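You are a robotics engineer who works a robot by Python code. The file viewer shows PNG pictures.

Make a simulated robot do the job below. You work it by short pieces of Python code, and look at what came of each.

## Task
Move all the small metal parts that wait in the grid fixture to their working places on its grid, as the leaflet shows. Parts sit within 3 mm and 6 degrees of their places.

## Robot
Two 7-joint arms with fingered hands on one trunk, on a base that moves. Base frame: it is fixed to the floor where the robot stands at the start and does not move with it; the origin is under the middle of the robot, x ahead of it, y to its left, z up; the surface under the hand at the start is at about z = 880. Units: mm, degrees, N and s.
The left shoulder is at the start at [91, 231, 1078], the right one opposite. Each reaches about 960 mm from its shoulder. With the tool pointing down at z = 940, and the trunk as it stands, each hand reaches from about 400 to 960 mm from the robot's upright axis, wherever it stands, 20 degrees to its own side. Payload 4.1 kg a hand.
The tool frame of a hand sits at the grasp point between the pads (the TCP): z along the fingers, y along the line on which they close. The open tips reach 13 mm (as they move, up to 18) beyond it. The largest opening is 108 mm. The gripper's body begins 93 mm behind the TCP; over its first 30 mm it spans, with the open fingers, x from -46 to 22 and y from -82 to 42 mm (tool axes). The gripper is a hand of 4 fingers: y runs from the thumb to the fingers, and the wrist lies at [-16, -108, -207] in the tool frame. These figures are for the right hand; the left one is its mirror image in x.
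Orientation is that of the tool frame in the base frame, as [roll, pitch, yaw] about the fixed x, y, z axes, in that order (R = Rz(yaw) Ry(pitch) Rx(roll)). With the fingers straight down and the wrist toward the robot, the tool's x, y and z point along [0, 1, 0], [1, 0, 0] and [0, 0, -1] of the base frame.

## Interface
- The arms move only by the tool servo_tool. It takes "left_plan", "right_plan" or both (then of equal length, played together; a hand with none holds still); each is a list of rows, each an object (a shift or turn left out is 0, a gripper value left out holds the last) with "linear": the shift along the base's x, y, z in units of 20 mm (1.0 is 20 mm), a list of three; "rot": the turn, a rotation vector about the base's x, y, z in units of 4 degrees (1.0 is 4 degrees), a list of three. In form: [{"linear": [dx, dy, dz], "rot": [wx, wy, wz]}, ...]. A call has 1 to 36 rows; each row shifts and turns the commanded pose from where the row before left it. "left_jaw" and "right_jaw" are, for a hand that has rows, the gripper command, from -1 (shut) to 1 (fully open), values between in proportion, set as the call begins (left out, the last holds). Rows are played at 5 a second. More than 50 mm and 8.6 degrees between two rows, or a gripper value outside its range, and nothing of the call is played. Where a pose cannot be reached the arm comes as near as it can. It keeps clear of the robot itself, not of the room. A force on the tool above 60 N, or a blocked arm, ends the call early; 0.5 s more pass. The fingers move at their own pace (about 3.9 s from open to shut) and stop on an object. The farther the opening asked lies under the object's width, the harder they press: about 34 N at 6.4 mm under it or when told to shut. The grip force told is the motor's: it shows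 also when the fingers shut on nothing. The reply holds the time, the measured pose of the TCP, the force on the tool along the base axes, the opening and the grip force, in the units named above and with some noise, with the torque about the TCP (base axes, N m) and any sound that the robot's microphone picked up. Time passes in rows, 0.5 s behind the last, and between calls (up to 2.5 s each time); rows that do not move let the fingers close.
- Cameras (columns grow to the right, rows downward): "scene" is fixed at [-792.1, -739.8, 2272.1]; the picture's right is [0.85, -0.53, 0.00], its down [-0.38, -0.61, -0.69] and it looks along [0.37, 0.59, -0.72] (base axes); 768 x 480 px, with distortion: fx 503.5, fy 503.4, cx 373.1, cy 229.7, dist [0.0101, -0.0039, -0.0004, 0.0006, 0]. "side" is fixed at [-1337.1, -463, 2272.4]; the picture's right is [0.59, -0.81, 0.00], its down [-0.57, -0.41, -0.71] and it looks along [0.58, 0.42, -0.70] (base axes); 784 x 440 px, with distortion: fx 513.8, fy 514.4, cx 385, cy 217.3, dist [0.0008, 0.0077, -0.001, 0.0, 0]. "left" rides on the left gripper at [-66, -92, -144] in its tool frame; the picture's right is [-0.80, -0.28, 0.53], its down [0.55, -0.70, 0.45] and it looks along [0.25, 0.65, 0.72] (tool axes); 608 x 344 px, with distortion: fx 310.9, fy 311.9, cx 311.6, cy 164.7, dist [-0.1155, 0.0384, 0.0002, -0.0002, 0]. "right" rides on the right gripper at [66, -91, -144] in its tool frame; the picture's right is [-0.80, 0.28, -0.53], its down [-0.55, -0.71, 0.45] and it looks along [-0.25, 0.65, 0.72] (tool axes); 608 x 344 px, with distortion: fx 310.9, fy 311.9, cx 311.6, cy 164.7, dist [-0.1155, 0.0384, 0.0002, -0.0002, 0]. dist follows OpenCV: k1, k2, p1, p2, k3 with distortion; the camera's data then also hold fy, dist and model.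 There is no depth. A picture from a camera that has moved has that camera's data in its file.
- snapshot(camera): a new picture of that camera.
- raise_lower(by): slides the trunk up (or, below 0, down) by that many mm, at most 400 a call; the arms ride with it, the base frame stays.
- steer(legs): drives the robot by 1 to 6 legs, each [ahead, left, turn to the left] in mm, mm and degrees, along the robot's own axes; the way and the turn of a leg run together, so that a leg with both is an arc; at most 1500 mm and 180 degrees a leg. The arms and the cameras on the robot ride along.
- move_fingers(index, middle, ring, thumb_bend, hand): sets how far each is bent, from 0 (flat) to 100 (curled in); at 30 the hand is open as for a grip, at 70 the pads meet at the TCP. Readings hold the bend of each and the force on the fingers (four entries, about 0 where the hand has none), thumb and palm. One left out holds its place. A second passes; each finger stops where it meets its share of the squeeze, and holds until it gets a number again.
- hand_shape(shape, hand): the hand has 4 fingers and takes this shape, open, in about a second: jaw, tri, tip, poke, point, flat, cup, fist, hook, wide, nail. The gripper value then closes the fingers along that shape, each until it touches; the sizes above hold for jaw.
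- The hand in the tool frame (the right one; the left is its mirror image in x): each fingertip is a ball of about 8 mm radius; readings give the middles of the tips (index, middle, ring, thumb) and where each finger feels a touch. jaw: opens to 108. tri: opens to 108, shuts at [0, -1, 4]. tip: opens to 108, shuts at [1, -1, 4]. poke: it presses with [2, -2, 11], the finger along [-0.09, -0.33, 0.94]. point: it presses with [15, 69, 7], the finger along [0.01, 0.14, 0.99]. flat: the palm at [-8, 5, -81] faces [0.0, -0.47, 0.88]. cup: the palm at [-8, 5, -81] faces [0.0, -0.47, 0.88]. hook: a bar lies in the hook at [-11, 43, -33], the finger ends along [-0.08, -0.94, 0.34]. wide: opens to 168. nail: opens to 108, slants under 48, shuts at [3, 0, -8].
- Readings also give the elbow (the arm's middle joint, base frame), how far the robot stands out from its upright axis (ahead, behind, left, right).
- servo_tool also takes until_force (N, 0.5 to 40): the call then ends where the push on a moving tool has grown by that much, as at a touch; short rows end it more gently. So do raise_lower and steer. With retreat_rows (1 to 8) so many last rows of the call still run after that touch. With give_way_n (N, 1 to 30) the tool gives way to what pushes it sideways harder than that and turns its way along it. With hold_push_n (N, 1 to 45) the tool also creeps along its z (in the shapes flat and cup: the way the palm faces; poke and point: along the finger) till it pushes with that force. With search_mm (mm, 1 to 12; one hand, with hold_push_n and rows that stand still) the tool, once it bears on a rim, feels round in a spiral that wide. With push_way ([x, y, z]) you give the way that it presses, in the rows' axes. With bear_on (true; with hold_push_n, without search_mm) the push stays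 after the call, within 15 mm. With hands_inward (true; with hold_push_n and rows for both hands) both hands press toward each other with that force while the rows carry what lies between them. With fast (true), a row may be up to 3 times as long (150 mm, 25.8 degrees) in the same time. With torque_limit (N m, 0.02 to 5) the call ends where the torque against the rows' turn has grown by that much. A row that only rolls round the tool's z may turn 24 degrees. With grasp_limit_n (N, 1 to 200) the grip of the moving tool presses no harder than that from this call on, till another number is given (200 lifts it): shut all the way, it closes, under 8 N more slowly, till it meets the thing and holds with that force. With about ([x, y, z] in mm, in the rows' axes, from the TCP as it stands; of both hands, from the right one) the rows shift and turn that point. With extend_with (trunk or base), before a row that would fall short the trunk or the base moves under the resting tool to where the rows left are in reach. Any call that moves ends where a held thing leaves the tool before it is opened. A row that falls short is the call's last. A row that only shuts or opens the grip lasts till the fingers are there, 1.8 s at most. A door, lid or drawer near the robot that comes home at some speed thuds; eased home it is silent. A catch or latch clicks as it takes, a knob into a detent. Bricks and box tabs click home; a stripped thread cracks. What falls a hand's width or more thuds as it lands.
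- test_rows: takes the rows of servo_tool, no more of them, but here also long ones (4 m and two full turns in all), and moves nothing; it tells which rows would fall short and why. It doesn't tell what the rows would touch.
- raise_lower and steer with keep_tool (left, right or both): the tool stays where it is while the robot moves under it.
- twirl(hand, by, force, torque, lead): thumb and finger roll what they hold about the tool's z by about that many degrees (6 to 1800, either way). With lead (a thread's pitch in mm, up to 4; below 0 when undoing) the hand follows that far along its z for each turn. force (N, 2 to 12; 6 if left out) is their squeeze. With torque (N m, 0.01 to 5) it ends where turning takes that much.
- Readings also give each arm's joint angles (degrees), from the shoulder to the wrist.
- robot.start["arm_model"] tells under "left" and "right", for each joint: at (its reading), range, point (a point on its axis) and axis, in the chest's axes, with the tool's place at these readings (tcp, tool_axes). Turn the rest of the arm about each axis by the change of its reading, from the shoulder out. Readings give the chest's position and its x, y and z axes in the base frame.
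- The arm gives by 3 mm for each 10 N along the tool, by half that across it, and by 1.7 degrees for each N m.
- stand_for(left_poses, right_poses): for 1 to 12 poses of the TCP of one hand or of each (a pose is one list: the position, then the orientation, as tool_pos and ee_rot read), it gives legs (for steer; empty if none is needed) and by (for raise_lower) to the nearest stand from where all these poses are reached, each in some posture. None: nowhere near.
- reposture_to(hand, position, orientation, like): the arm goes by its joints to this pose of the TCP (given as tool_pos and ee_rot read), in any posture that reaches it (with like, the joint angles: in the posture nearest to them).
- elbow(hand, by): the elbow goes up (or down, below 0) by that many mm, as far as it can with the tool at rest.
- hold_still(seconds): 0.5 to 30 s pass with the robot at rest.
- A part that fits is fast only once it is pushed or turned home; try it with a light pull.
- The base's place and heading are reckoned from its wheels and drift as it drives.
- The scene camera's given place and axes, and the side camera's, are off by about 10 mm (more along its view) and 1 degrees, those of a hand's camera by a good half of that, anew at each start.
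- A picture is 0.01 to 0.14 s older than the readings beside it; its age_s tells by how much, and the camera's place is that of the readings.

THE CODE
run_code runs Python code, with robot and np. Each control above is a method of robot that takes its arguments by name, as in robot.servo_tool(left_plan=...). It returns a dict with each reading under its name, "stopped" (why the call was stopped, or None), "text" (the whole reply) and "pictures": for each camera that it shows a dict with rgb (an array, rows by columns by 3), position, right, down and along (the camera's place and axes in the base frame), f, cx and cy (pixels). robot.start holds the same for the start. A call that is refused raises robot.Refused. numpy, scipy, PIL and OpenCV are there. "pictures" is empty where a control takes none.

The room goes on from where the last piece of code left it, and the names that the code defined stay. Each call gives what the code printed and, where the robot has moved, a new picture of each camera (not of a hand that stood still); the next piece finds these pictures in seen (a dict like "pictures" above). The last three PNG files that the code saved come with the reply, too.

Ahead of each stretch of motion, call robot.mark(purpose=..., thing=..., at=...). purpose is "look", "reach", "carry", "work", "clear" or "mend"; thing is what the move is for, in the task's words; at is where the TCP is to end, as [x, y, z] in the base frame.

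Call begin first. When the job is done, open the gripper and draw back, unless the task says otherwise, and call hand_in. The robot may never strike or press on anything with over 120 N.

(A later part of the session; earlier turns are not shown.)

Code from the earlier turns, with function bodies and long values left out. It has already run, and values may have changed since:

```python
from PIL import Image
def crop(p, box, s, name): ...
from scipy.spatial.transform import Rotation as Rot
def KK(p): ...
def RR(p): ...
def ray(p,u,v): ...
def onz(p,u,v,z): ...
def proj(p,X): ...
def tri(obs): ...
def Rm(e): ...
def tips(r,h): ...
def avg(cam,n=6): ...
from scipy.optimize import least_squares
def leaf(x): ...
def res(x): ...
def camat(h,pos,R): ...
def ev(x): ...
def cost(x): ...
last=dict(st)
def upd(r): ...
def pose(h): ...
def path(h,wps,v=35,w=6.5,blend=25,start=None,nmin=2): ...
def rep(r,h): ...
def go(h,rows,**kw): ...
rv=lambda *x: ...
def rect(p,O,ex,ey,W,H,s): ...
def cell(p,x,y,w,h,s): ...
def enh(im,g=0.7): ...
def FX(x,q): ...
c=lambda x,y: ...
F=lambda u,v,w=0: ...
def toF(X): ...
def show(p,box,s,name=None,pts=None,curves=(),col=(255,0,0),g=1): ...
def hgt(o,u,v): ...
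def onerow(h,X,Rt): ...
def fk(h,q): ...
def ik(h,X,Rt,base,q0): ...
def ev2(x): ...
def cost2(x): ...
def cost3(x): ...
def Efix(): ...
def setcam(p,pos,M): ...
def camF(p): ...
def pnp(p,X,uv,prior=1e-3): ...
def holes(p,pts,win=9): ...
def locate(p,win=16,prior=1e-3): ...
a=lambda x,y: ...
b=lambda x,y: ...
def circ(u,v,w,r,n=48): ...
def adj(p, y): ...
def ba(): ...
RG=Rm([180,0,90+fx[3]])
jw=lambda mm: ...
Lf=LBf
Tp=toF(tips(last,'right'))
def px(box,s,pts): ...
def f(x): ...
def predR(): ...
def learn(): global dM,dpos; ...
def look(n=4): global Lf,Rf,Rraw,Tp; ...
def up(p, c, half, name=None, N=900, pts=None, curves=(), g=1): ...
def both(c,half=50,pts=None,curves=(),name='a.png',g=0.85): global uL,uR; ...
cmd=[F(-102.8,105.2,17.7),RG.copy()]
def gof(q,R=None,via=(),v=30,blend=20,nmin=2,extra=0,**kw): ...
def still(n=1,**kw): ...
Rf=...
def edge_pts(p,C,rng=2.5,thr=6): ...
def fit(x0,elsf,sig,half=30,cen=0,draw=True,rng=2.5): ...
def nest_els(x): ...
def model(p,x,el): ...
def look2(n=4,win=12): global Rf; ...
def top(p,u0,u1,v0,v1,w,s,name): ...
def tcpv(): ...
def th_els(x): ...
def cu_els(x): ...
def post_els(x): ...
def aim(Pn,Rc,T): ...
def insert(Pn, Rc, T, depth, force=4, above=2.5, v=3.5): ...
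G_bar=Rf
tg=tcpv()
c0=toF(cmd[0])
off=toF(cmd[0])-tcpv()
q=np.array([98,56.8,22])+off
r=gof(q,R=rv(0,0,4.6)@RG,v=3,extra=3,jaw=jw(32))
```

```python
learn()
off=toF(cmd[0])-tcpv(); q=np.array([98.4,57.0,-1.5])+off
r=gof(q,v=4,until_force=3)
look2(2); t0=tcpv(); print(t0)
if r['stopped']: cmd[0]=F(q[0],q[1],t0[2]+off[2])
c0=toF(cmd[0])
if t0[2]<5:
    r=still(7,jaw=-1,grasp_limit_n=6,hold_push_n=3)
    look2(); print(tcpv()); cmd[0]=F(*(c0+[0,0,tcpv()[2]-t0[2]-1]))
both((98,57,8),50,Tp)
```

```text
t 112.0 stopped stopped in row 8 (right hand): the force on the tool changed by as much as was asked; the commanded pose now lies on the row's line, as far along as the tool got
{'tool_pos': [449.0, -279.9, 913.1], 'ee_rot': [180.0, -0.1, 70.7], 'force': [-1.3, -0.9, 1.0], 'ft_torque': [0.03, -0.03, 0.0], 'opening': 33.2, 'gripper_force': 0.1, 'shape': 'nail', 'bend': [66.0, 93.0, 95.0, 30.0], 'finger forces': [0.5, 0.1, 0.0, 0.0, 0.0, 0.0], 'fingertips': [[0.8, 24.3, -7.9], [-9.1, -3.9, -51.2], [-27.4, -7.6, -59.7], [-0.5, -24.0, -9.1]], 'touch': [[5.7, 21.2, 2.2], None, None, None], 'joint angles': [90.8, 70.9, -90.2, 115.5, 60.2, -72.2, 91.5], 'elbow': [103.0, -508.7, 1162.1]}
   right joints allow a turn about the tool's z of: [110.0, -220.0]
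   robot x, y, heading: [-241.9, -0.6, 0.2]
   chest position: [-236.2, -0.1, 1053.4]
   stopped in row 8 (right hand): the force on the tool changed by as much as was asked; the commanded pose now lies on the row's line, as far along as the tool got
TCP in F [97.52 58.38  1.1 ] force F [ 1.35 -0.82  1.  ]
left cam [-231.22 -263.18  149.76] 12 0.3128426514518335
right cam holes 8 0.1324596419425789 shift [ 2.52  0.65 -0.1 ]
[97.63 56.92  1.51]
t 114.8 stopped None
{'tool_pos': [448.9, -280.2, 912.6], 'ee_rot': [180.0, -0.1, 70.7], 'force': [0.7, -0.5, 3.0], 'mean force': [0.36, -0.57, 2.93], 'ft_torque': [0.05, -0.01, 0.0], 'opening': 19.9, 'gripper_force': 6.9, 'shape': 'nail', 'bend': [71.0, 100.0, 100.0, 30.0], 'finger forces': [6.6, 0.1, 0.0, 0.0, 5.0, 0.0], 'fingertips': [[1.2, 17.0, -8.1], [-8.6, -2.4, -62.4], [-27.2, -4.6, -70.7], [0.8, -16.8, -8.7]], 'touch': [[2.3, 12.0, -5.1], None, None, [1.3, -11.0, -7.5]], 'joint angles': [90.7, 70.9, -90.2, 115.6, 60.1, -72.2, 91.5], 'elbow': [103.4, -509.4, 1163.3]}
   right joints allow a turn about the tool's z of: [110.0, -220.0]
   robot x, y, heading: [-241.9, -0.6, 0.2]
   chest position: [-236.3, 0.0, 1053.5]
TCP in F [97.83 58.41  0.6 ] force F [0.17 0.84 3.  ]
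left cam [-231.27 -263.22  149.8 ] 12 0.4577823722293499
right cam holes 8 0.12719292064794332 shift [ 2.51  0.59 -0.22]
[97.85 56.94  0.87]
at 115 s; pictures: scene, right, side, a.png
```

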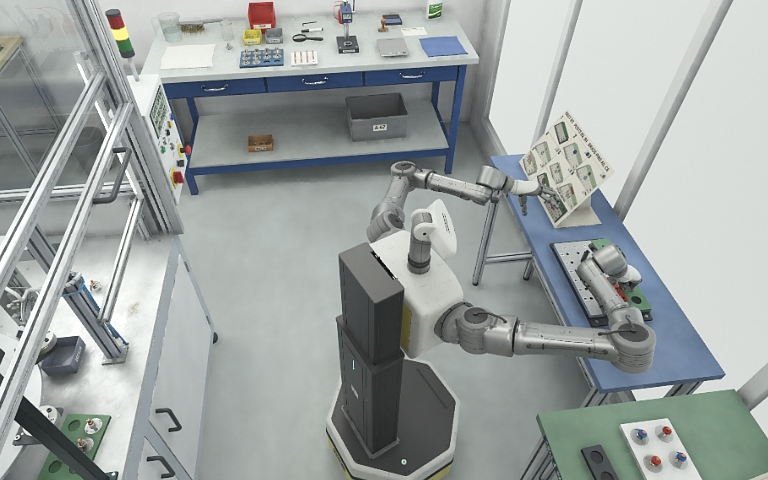

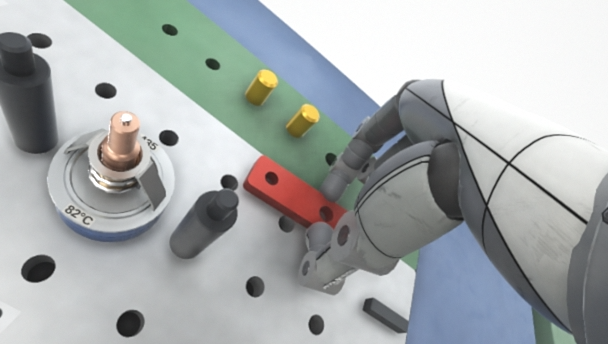

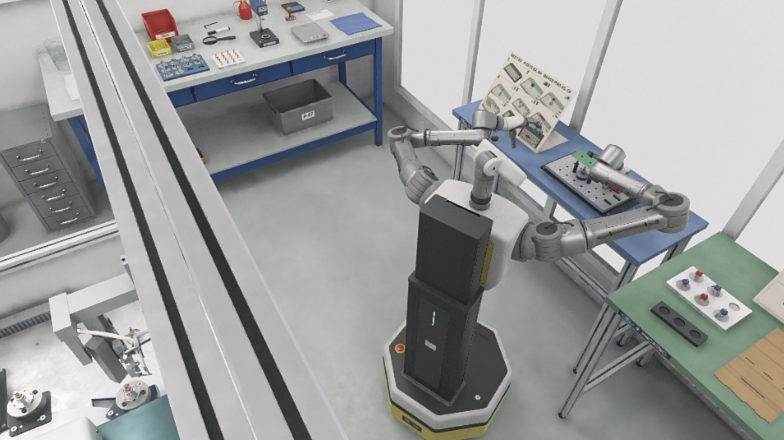

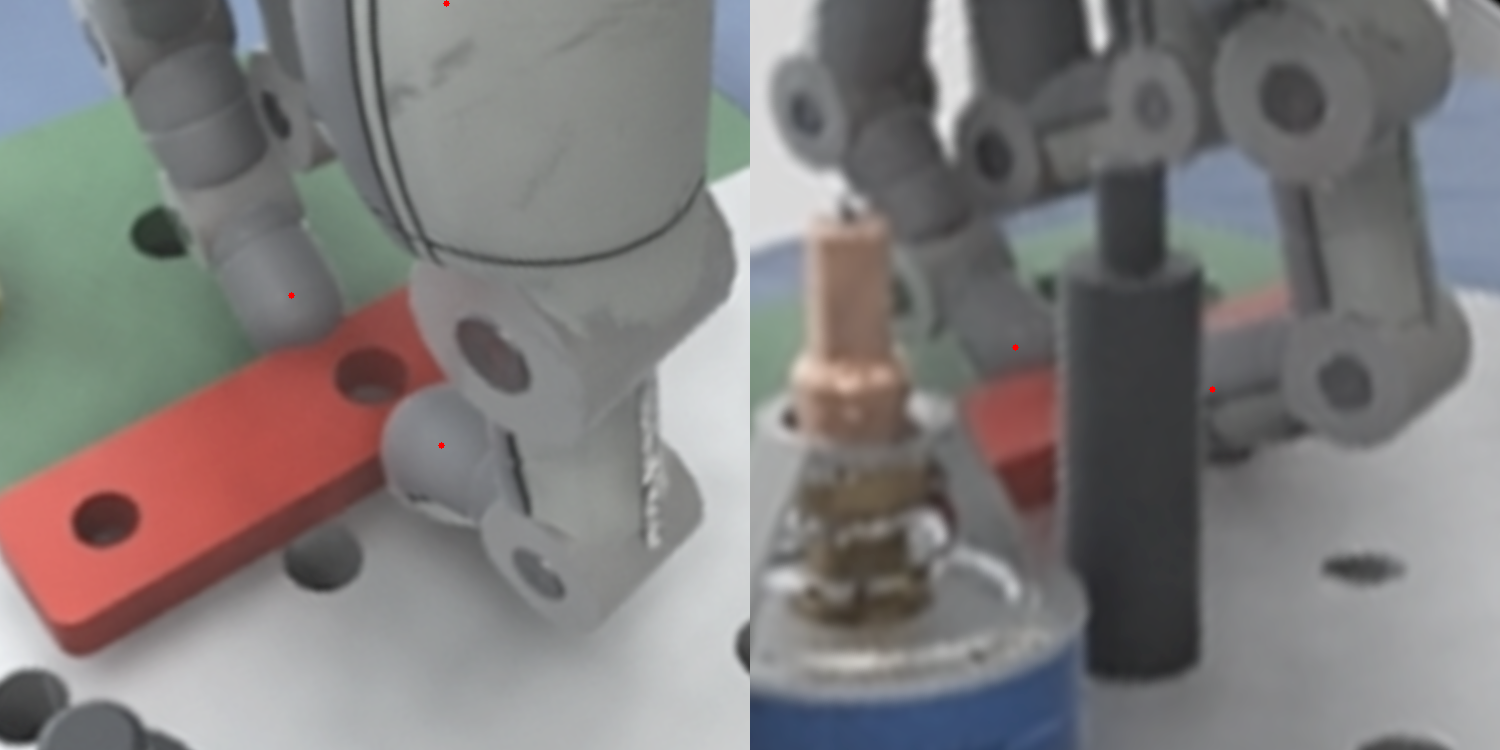

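```python
learn(); G_bar=Rf; tg=tcpv()
robot.mark(purpose='carry',thing='red bar',at=F(0,0,47).tolist())
c0=toF(cmd[0])
r=gof(c0+[0,0,22],v=7)
look2(); print(tcpv())
both((98,57,28),60,Tp)
Image.fromarray(np.hstack([show(p,(220,140,400,280),4) for p in (G_bar,Rf)])).save('b.png')
```

```text
t 116.3 stopped None
{'tool_pos': [449.5, -279.9, 933.7], 'ee_rot': [-179.9, 0.0, 70.7], 'force': [-0.2, 0.1, -0.4], 'ft_torque': [-0.03, 0.01, -0.01], 'opening': 18.1, 'gripper_force': 6.0, 'shape': 'nail', 'bend': [72.0, 100.0, 100.0, 30.0], 'finger forces': [4.3, 0.0, 0.0, 0.1, 4.7, 0.0], 'fingertips': [[2.0, 14.5, -8.1], [-8.6, -2.4, -62.4], [-27.2, -4.6, -70.7], [0.8, -16.8, -8.7]], 'touch': [[0.1, 10.1, -3.9], None, None, [-2.1, -11.3, -0.9]], 'joint angles': [92.4, 71.3, -88.9, 115.3, 62.6, -73.6, 89.9], 'elbow': [101.7, -509.5, 1175.1]}
   right joints allow a turn about the tool's z of: [140.0, -170.0]
   robot x, y, heading: [-241.9, -0.6, 0.2]
   chest position: [-236.7, -1.3, 1053.4]
TCP in F [97.32 58.84 21.7 ] force F [-0.01 -0.22 -0.4 ]
left cam [-230.85 -263.23  149.56] 13 0.24499400170030436
right cam holes 12 0.23232485892364704 shift [-2.18  0.71 -0.23]
[97.18 56.87 22.17]
at 116 s; pictures: scene, right, side, a.png, b.png
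```

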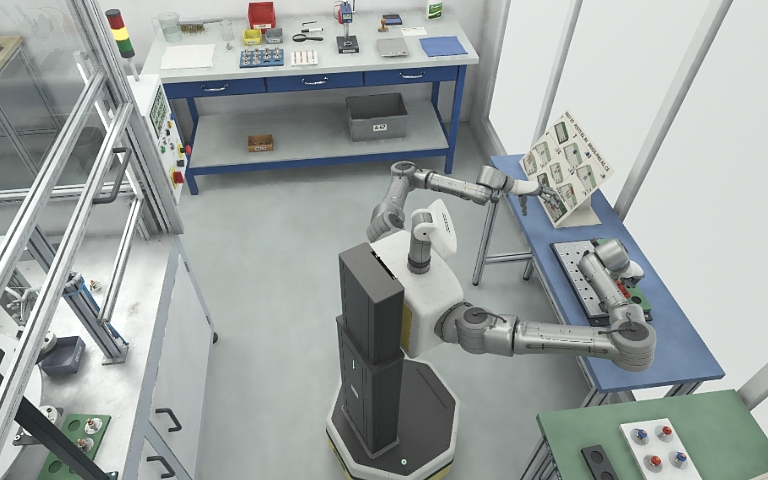

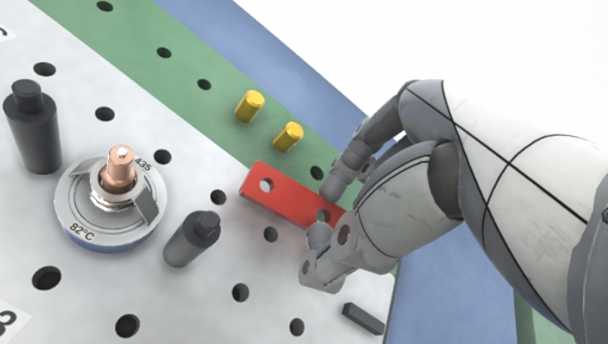

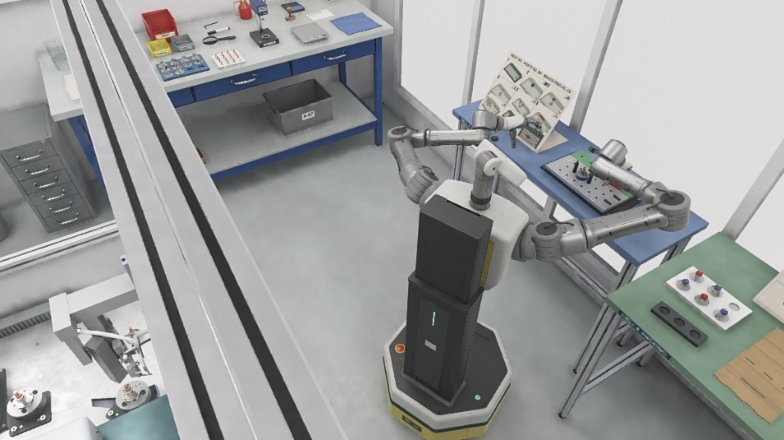

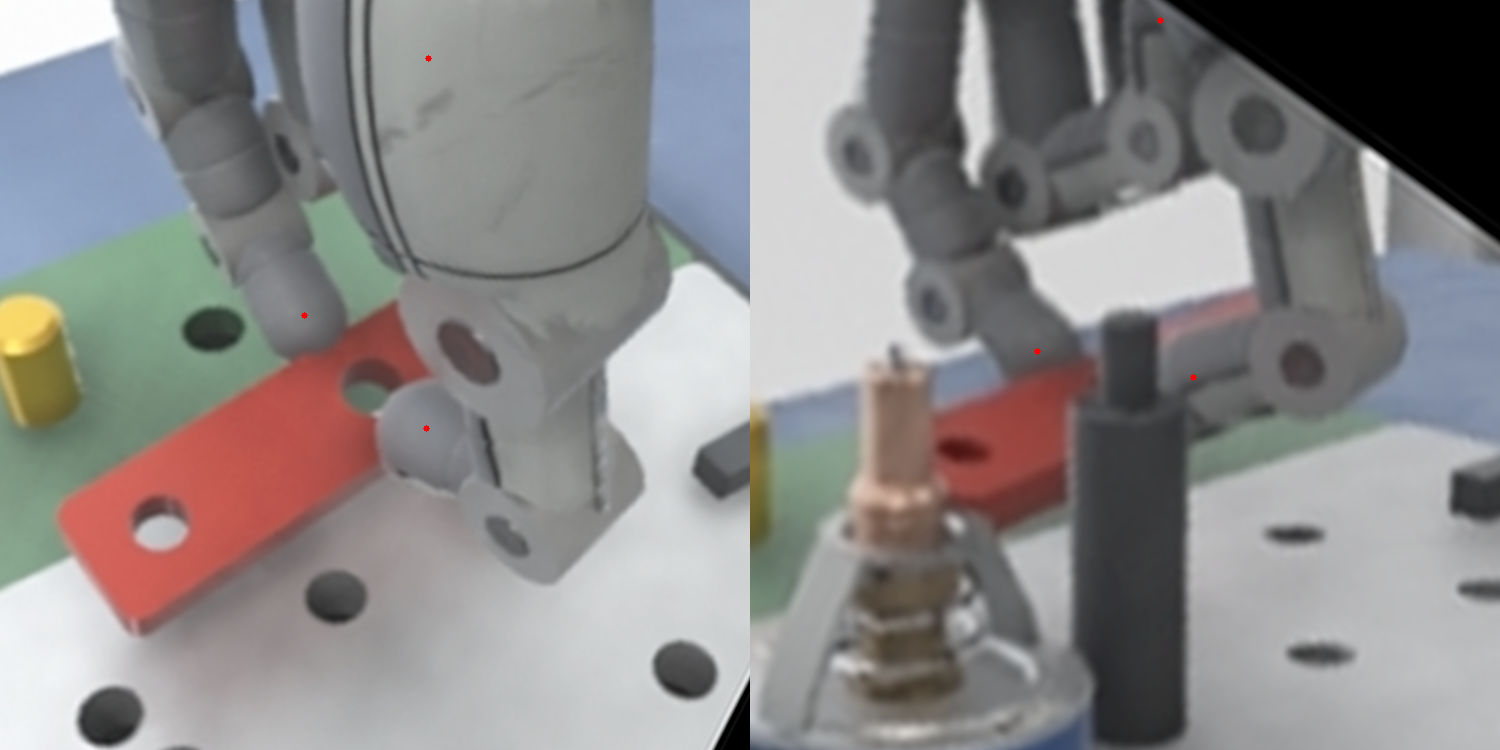

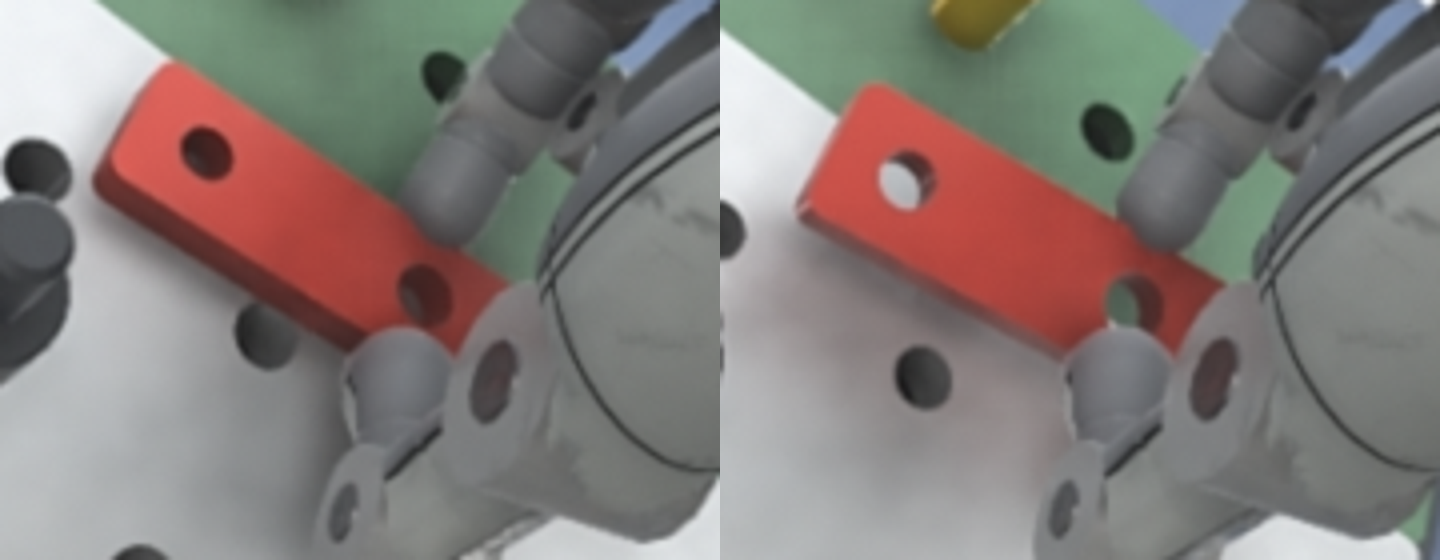

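```python
learn()
def seg(a,b,n=None): a=np.array(a,float);b=np.array(b,float); return np.linspace(a,b,n or max(4,int(np.linalg.norm(b-a)/1.5)))
def arc(u,w,r,a0=0,a1=345,v=0): t=np.radians(np.linspace(a0,a1,max(5,int(abs(a1-a0)/15)))); return np.c_[u+r*np.cos(t),v+r*np.sin(t),w+0*t]
def barX(x,Q): return x[:3]+Q@rv(*x[3:6]).T
def outline(w): return np.vstack([arc(49,w,3,0,90,8),arc(-49,w,3,90,180,8),arc(-49,w,3,180,270,-8),arc(49,w,3,270,360,-8),[[52,8,w]]])
def barcurves(x): return [barX(x,Q) for Q in (outline(0),outline(-8),arc(-40,0,4.25,0,360),arc(0,0,5.2,0,360),arc(40,0,4.25,0,360))]
def barfit(x0,els,rngs=(3,1.5,1.2)):
    x=np.array(x0,float);x0=x.copy()
    for rg in rngs:
        E=[edge_pts(p,barX(x,Q),rg) for p,Q in els]
        f=lambda y:np.concatenate([(((proj(p,barX(y,Q))-e[0])*e[1]).sum(1))[e[2]]/0.25 for (p,Q),e in zip(els,E)]+[(y-x0)/5])
        s=least_squares(f,x,loss='soft_l1',f_scale=.7); x=s.x
    print('bar',x,'+-',np.sqrt(np.diag(np.linalg.inv(s.jac.T@s.jac))),'med',np.median(np.abs(s.fun))*.25); return x
ob=[((-40,0,0),uR(160,523)),((0,0,0),uR(371,387)),((-40,0,0),uL(962,450)),((-51,10,0),uR(60,507)),((-51,-10,0),uR(130,622))]
s=least_squares(lambda y:np.concatenate([proj(o[0],barX(y,np.array([q],float)))[0]-o[1:] for q,o in ob]),[97,56,27,12,0,4]); print(s.x,s.fun)
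elsR=lambda:[(Rf,seg((-47,11,0),(-12,11,0))),(Rf,seg((-52,-7,0),(-52,7,0))),(Rf,seg((-47,-11,0),(-10,-11,0))),(Rf,arc(-40,0,4.25)),(Rf,arc(0,0,5.2,0,200)),(Rf,seg((8,11,0),(14,11,0)))]
xb=barfit(s.x,elsR()+[(Lf,arc(-40,0,4.25)),(Lf,seg((-36,11,0),(-10,11,0))),(Lf,seg((-42,-11,0),(-26,-11,0))),(Lf,seg((-38,-11,-8),(-26,-11,-8))),(Lf,seg((25,11,0),(44,11,0)))],rngs=(1.5,1.2,1.2))
both(xb[:3],60,None,barcurves(xb))
```

```text
[96.77 56.23 26.65 47.51  1.07  8.03] [-0.06  0.03  0.07 -0.05  0.19  0.04  0.12 -0.04 -0.11 -0.04]
bar [97.12 57.   24.56 50.2   1.69  7.5 ] +- [0.08 0.14 0.16 0.49 0.39 0.13] med 0.17417074284713552
at 116 s; pictures: a.png
```

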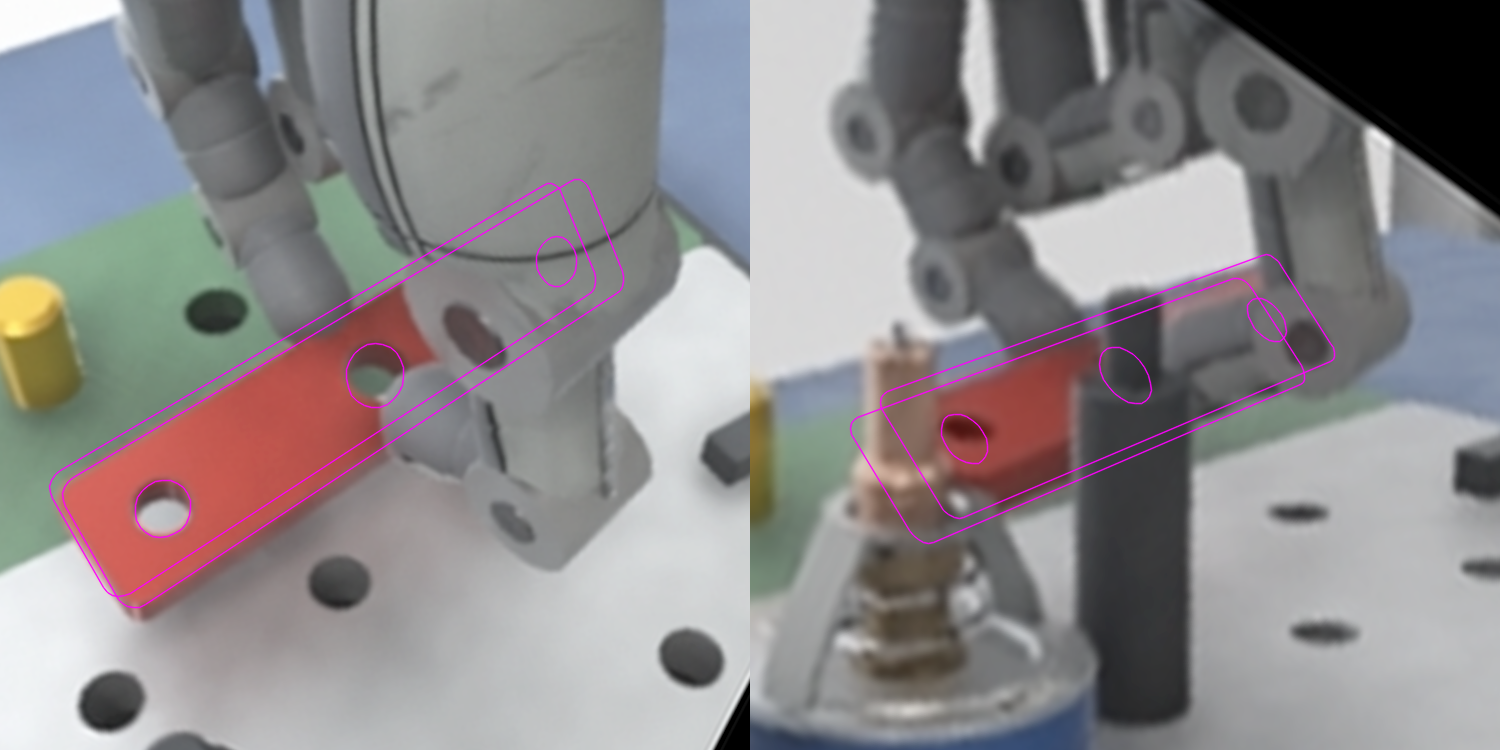

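```python
s=least_squares(lambda y:np.r_[np.concatenate([proj(o[0],barX(y,np.array([q],float)))[0]-o[1:] for q,o in ob]),(y[3]-15)],[97,56,27,12,0,4]); print(s.x,s.fun)
xb=barfit(s.x,elsR()+[(Lf,arc(-40,0,4.25)),(Lf,seg((-36,11,0),(-10,11,0))),(Lf,seg((-42,-11,0),(-30,-11,0))),(Lf,seg((-40,-11,-8),(-30,-11,-8))),(Lf,seg((28,11,0),(44,11,0))),(Rf,arc(-40,-8,4.25,20,120))],rngs=(1.5,1.2,1.2))
both(xb[:3],60,None,barcurves(xb)); print(xb[:3]-tcpv())
```

```text
[96.8  55.72 26.91 15.12 -1.72  6.81] [ 0.03 -0.28  0.1   0.49  0.03  0.11 -0.96 -0.2   0.84  0.    0.12]
bar [96.8  55.48 27.45 14.08 -2.69  6.52] +- [0.05 0.15 0.19 0.32 0.32 0.21] med 0.12318756799239185
[-0.38 -1.38  5.28]
at 116 s; pictures: a.png
```

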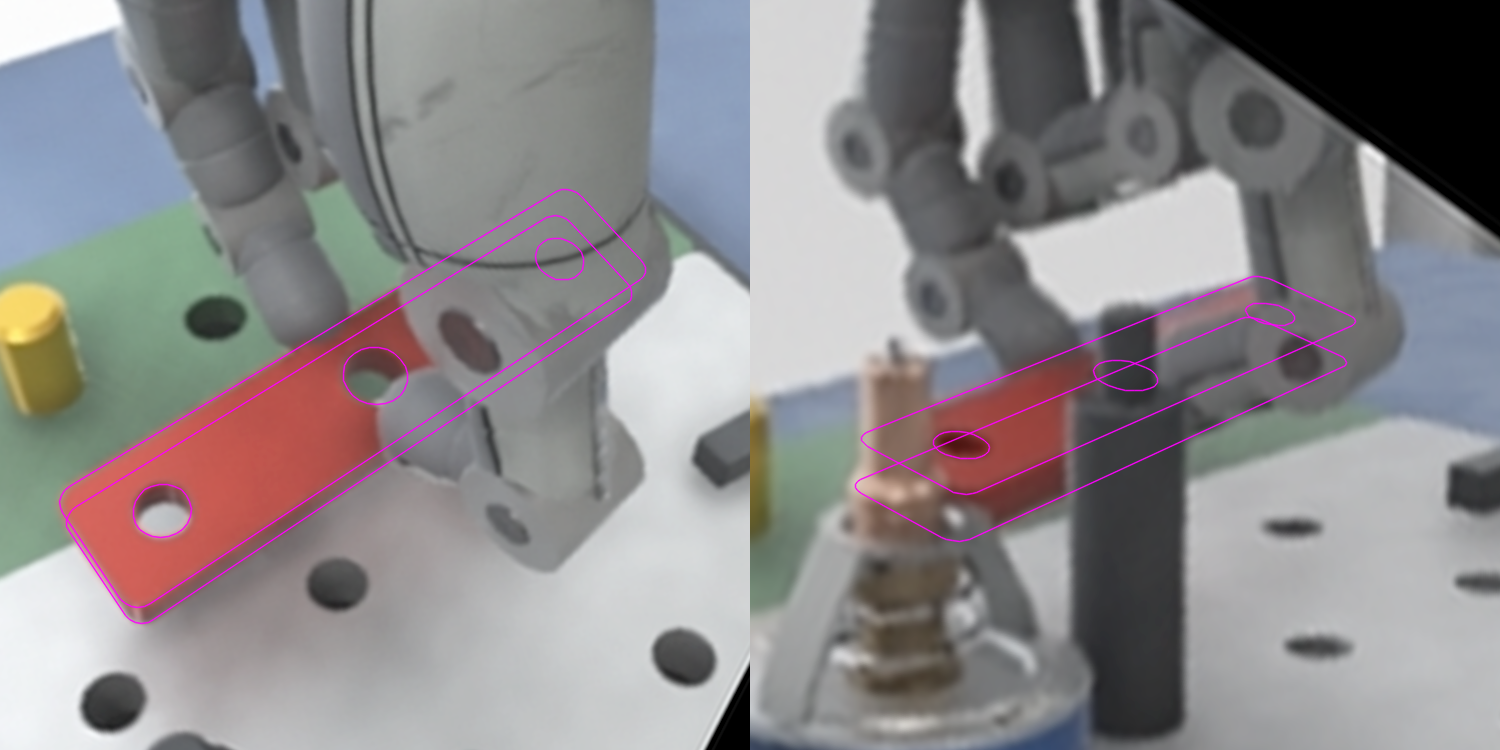

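```python
Rb=rv(*xb[3:]); H_bar=Rf
barcam=(RR(Rf)@(xb[:3]-Rf['position']),RR(Rf)@Rb)
def barpred(): return np.r_[Rf['position']+RR(Rf).T@barcam[0],Rot.from_matrix(RR(Rf).T@barcam[1]).as_rotvec(degrees=True)]
q,Rq=aim(xb[:3],Rb.T,(0,0.2,73)); c0=toF(cmd[0]); print(q)
rows=path('right',[(F(c0[0]-5,c0[1]-3,76),Rq),(F(*q),Rq)],start=tuple(cmd)); print(robot.test_rows(right_plan=rows)['text'])
r=gof((c0[0]-8,c0[1]-4,75),R=Rq,v=12)
look2(2,win=16); print(tcpv()); print('pred',barpred()); x1=barfit(barpred(),elsR(),rngs=(2,1.2,1.2))
if np.abs(x1[:3]-barpred()[:3]).max()<1.5 and np.abs(x1[3:]-barpred()[3:]).max()<5 and last['right_opening']>16:
    r=gof(q,via=[q+[8,5,9]],v=14,blend=8)
    look2(8,win=16); print(tcpv()); print('pred',barpred())
both(barpred()[:3]-[0,0,8],60,None,barcurves(barpred()))
```

```text
[ 1.74  1.77 67.62]
every row is in reach
right fingertips at the last pose, as now bent (base frame): [[452.0, -174.0, 983.0], [442.0, -185.0, 1040.0], [434.0, -201.0, 1048.0], [423.0, -162.0, 992.0]]
t 118.0 stopped None
{'tool_pos': [447.0, -272.0, 986.5], 'ee_rot': [-165.7, -3.0, 63.7], 'force': [0.3, 0.5, -0.3], 'ft_torque': [-0.03, -0.01, -0.04], 'opening': 17.4, 'gripper_force': 5.9, 'shape': 'nail', 'bend': [71.0, 100.0, 100.0, 30.0], 'finger forces': [4.2, 0.0, 0.1, 0.0, 4.6, 0.0], 'fingertips': [[2.3, 16.1, -8.4], [-8.6, -2.4, -62.4], [-27.2, -4.6, -70.7], [0.8, -16.8, -8.7]], 'touch': [[1.6, 11.3, -5.6], None, None, [-3.2, -10.4, -2.2]], 'joint angles': [98.5, 68.5, -84.7, 103.1, 86.0, -80.0, 83.0], 'elbow': [111.3, -487.4, 1201.2]}
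   right joints allow a turn about the tool's z of: [100.0, -140.0]
   robot x, y, heading: [-241.9, -0.6, 0.2]
   chest position: [-236.1, -0.6, 1053.4]
TCP in F [91.11 53.35 74.5 ] force F [-0.58  0.07 -0.3 ]
left cam [-230.7  -263.1   149.47] 12 0.3995069889970185
right cam holes 15 0.18625058742653688 shift [0.18 2.25 2.22]
[90.3  53.14 75.04]
pred [90.11 53.14 80.5  -0.21  0.11 -0.03]
bar [89.16 53.17 81.65 -4.24  2.95  2.03] +- [0.27 0.29 0.82 1.04 0.94 0.43] med 0.1697430012733423
t 120.5 stopped None
{'tool_pos': [436.7, -168.0, 979.5], 'ee_rot': [-165.8, -2.9, 63.8], 'force': [-0.1, -0.2, -1.3], 'ft_torque': [-0.02, -0.02, -0.01], 'opening': 16.4, 'gripper_force': 6.2, 'shape': 'nail', 'bend': [71.0, 100.0, 100.0, 30.0], 'finger forces': [4.9, 0.0, 0.0, 0.0, 5.0, 0.0], 'fingertips': [[2.2, 15.9, -7.5], [-8.6, -2.4, -62.4], [-27.2, -4.6, -70.7], [0.8, -16.8, -8.7]], 'touch': [[1.1, 9.9, -4.9], None, None, [-3.8, -10.9, -0.6]], 'joint angles': [101.1, 59.1, -84.8, 105.9, 85.3, -82.5, 95.2], 'elbow': [147.7, -438.1, 1206.5]}
   right joints allow a turn about the tool's z of: [100.0, -150.0]
   robot x, y, heading: [-241.9, -0.6, 0.2]
   chest position: [-236.0, -0.2, 1052.9]
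TCP in F [ 0.2  1.8 67.5] force F [ 0.22 -0.01 -1.3 ]
left cam [-231.2  -263.18  149.55] 13 0.533297917756407
right cam holes 12 0.12141504613576069 shift [0.1  2.76 2.56]
[ 0.6   0.34 67.35]
pred [ 0.4   0.33 72.81 -0.1   0.06 -0.01]
at 120 s; pictures: scene, right, side, a.png
```

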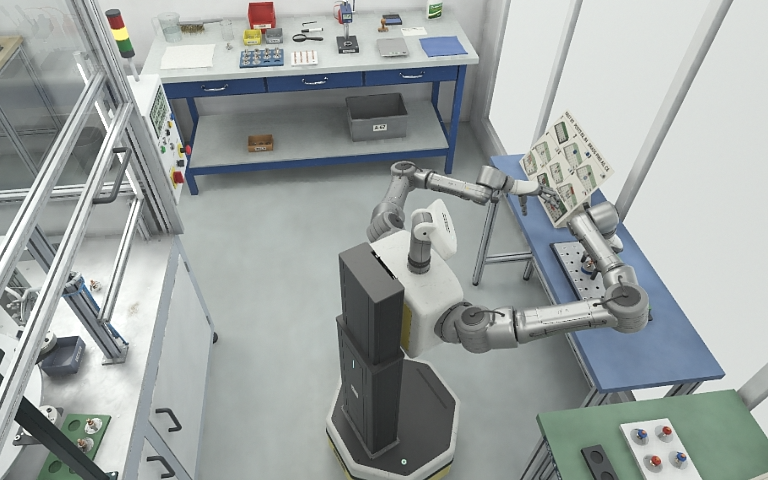

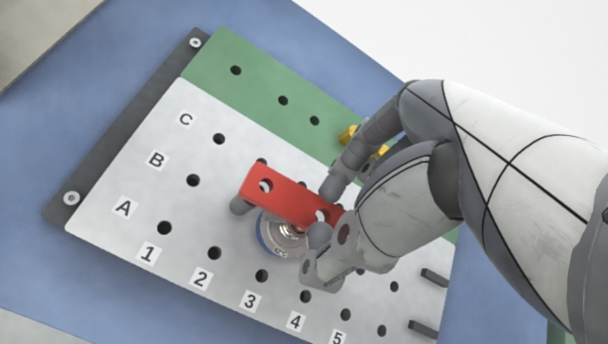

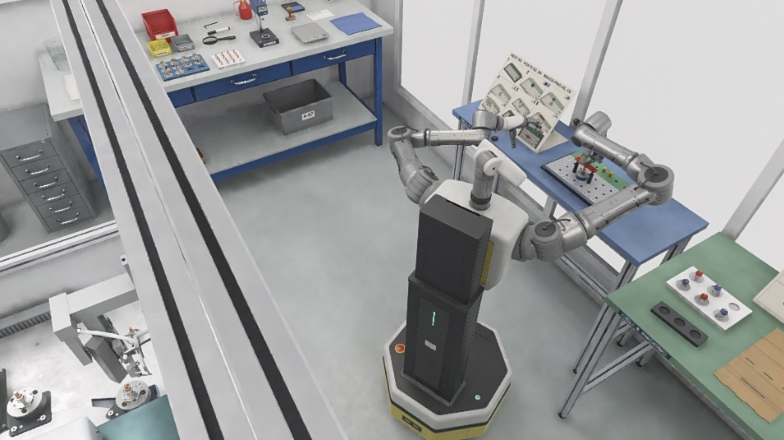

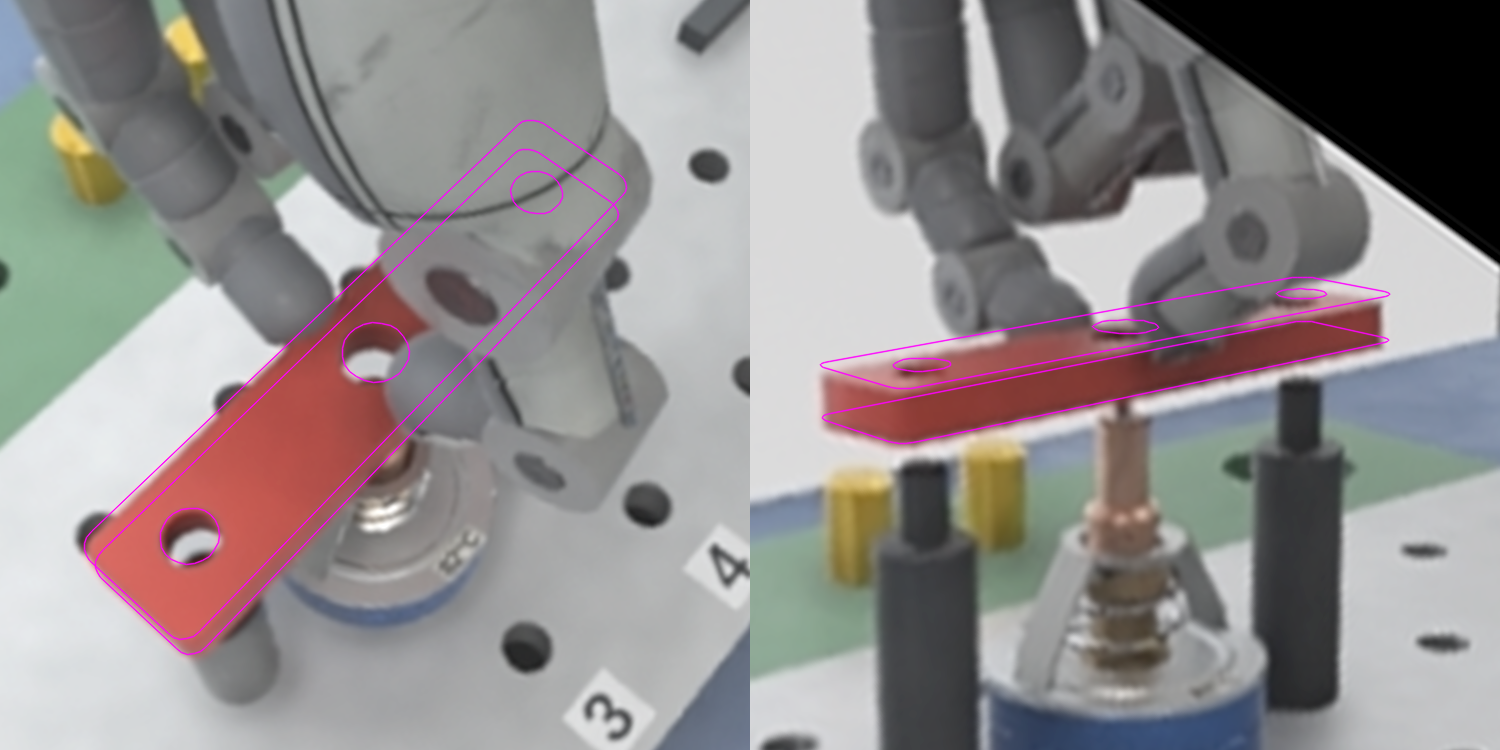

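```python
learn()
def clean(p,thr=0.25):
    k=p['res']<thr; return pnp(p,p['X'][k],p['uv'][k],0.02)
Lf=clean(Lf); print(Lf['position'],Lf['res'])
def elsL(): return [(Lf,seg((-46,-11,0),(-12,-11,0))),(Lf,seg((20,-11,0),(47,-11,0))),(Lf,seg((-46,-11,-8),(-16,-11,-8))),(Lf,seg((-4,-11,-8),(47,-11,-8))),(Lf,seg((-52,-7,-8),(-52,7,-8))),(Lf,seg((-51.2,10,-6.5),(-51.2,10,-1.5))),(Lf,seg((51.2,-10,-6.5),(51.2,-10,-1.5)))]
def elsR2(): return [(Rf,seg((-47,11,0),(-12,11,0))),(Rf,seg((-52,-7,0),(-52,7,0))),(Rf,seg((-47,-11,-8),(-12,-11,-8))),(Rf,arc(-40,0,4.25)),(Rf,arc(0,0,5.2,0,240)),(Rf,seg((6,11,0),(11,11,0))),(Rf,arc(-40,-8,4.25,20,120)),(Rf,arc(0,-8,5.2,20,100))]
xb=barfit([0,0.3,72.2,-5,1.5,1],elsR2()+elsL(),rngs=(1.8,1.2,1.2))
both(xb[:3]-[0,0,8],56,None,barcurves(xb)+[circ(-40,0,57,3.75),circ(0,.8,57,4.45),circ(40.1,0.1,57,3.75)])
print(barX(xb,np.array([(-40,0,-8),(0,0,-8),(40,0,-8.)])))
```

```text
[-231.31 -262.98  149.44] [0.15 0.08 0.08 0.03 0.03 0.01 0.1  0.11 0.11 0.07 0.06 0.07]
bar [ 0.27  0.95 71.6  -1.89  0.64  1.24] +- [0.06 0.1  0.11 0.46 0.07 0.11] med 0.11681692284662096
[[-39.81  -0.18  64.07]
 [  0.18   0.68  63.6 ]
 [ 40.17   1.54  63.14]]
at 120 s; pictures: a.png
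```

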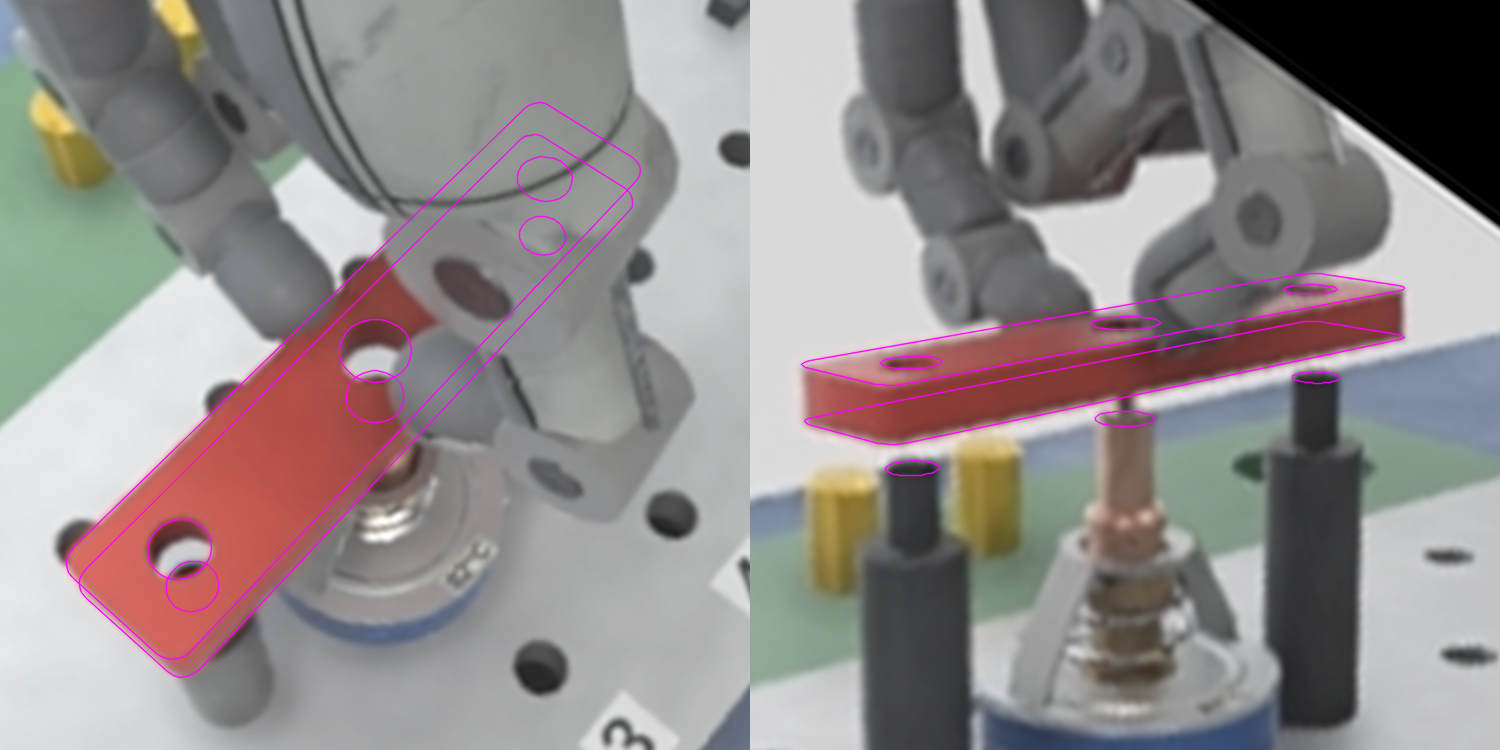

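```python
Rb=rv(*xb[3:]); barcam=(RR(Rf)@(xb[:3]-Rf['position']),RR(Rf)@Rb)
q,Rq=aim(barX(xb,np.array([(0,0,-8.)]))[0],Rb.T,(0.05,0.2,59))
r=gof(q,R=Rq,v=3)
look2(8); Lf=clean(Lf); print('pred',barpred())
xb=barfit(barpred(),elsR2()+elsL(),rngs=(1.3,1.2,1.2))
both(xb[:3]-[0,0,8],56,None,barcurves(xb)+[circ(-40,0,57,3.75),circ(0,.8,57,4.45),circ(40.1,0.1,57,3.75)])
print(barX(xb,np.array([(-40,0,-8),(0,0,-8),(40,0,-8.)])))
```

```text
t 121.6 stopped None
{'tool_pos': [435.7, -167.7, 973.6], 'ee_rot': [-167.7, -2.5, 62.5], 'force': [-0.7, -0.1, -0.8], 'ft_torque': [-0.03, -0.03, -0.03], 'opening': 16.1, 'gripper_force': 6.5, 'shape': 'nail', 'bend': [71.0, 100.0, 100.0, 30.0], 'finger forces': [4.9, 0.1, 0.0, 0.0, 5.0, 0.0], 'fingertips': [[2.2, 15.9, -7.5], [-8.6, -2.4, -62.4], [-27.2, -4.6, -70.7], [0.8, -16.8, -8.7]], 'touch': [[1.0, 9.9, -5.0], None, None, [-4.0, -10.8, -0.5]], 'joint angles': [101.0, 59.0, -85.6, 107.4, 82.9, -82.9, 98.2], 'elbow': [150.5, -433.9, 1203.8]}
   right joints allow a turn about the tool's z of: [100.0, -160.0]
   robot x, y, heading: [-241.9, -0.6, 0.2]
   chest position: [-235.9, -0.3, 1052.9]
TCP in F [ 0.33  0.77 61.6 ] force F [ 0.38 -0.6  -0.8 ]
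left cam [-231.23 -262.86  149.36] 12 0.09297295117405485
right cam holes 12 0.1468235739538906 shift [-0.6  -0.48 -0.87]
pred [ 0.23  1.11 66.58  0.04  0.26  0.17]
bar [ 0.27  1.22 66.43  0.07  0.36  0.29] +- [0.06 0.09 0.09 0.4  0.07 0.11] med 0.10370819294813495
[[-39.78   1.03  58.68]
 [  0.22   1.23  58.43]
 [ 40.22   1.43  58.18]]
at 122 s; pictures: scene, right, side, a.png
```

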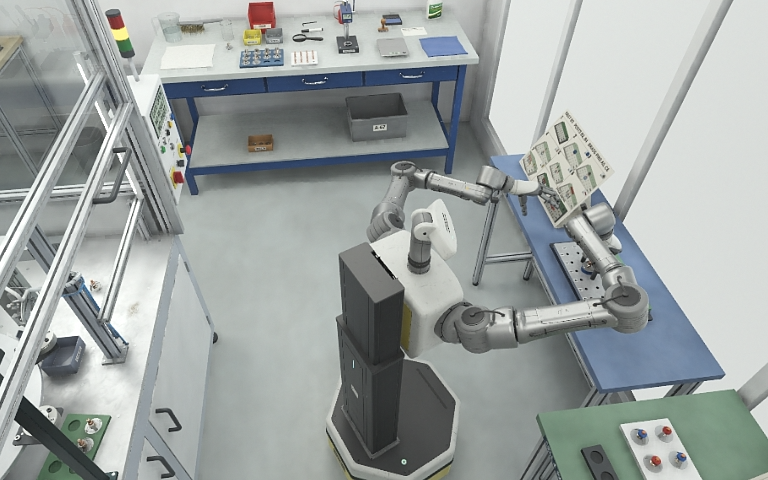

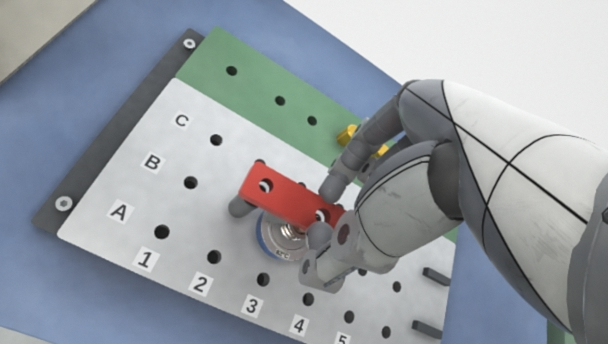

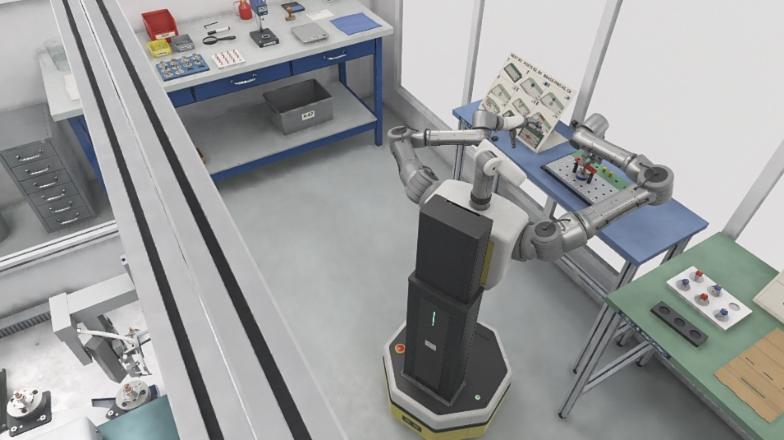

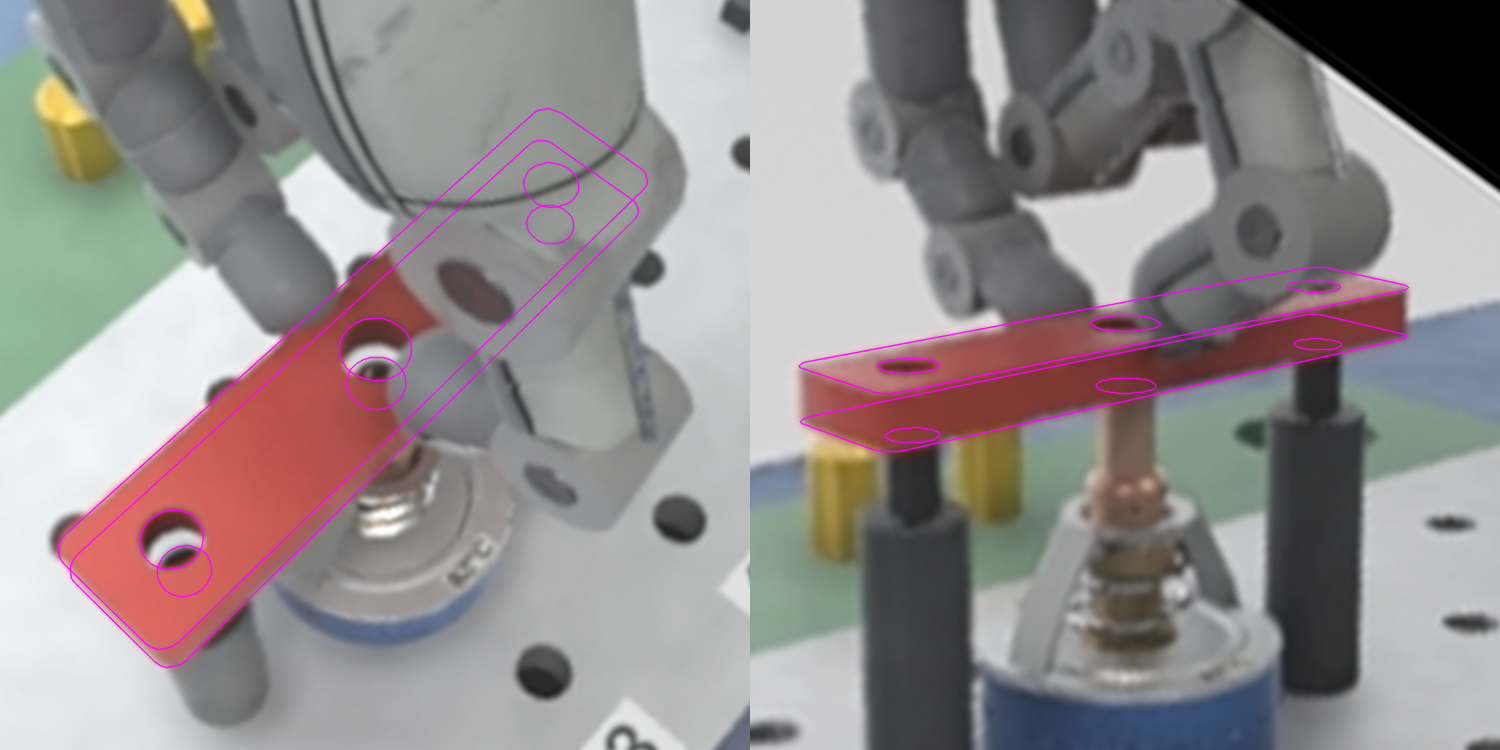

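```python
learn()
Rb=rv(*xb[3:]); barcam=(RR(Rf)@(xb[:3]-Rf['position']),RR(Rf)@Rb)
dep=insert(barX(xb,np.array([(0,0,-8.)]))[0],rv(0,0,-0.2),(0.05,0.15,57),11,force=2.5,above=1.3,v=1.6)
print('pred',barpred())
both(barpred()[:3]-[0,0,8],56,None,barcurves(barpred()))
```

```text
t 124.8 stopped stopped in row 12 (right hand): the force on the tool changed by as much as was asked; the commanded pose now lies on the row's line, as far along as the tool got
{'tool_pos': [435.2, -167.7, 962.5], 'ee_rot': [-167.6, -2.7, 62.5], 'force': [-0.2, -0.5, -0.1], 'ft_torque': [-0.01, -0.05, 0.03], 'opening': 16.4, 'gripper_force': 6.1, 'shape': 'nail', 'bend': [71.0, 100.0, 100.0, 29.0], 'finger forces': [5.3, 0.0, 0.1, 0.0, 5.2, 0.0], 'fingertips': [[2.1, 15.3, -8.4], [-8.6, -2.4, -62.4], [-27.2, -4.6, -70.7], [0.8, -16.8, -8.7]], 'touch': [[0.4, 10.4, -4.5], None, None, [-2.7, -10.7, 0.0]], 'joint angles': [99.9, 58.8, -85.9, 108.2, 81.6, -82.3, 99.2], 'elbow': [154.3, -438.1, 1196.5]}
   right joints allow a turn about the tool's z of: [100.0, -160.0]
   robot x, y, heading: [-241.9, -0.6, 0.2]
   chest position: [-235.8, 0.2, 1052.4]
   stopped in row 12 (right hand): the force on the tool changed by as much as was asked; the commanded pose now lies on the row's line, as far along as the tool got
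TCP in F [ 0.53  0.31 50.5 ] force F [ 0.54  0.02 -0.1 ]
left cam [-231.17 -263.23  149.43] 13 0.5569709570334005
right cam holes 12 0.15594362702960024 shift [ 0.16  0.69 -0.03]
tcp [ 0.48 -0.96 49.8 ] went in by 11.078934657843078
pred [ 0.18 -0.39 53.92  0.03  0.31  0.  ]
at 125 s; pictures: scene, right, side, a.png
```

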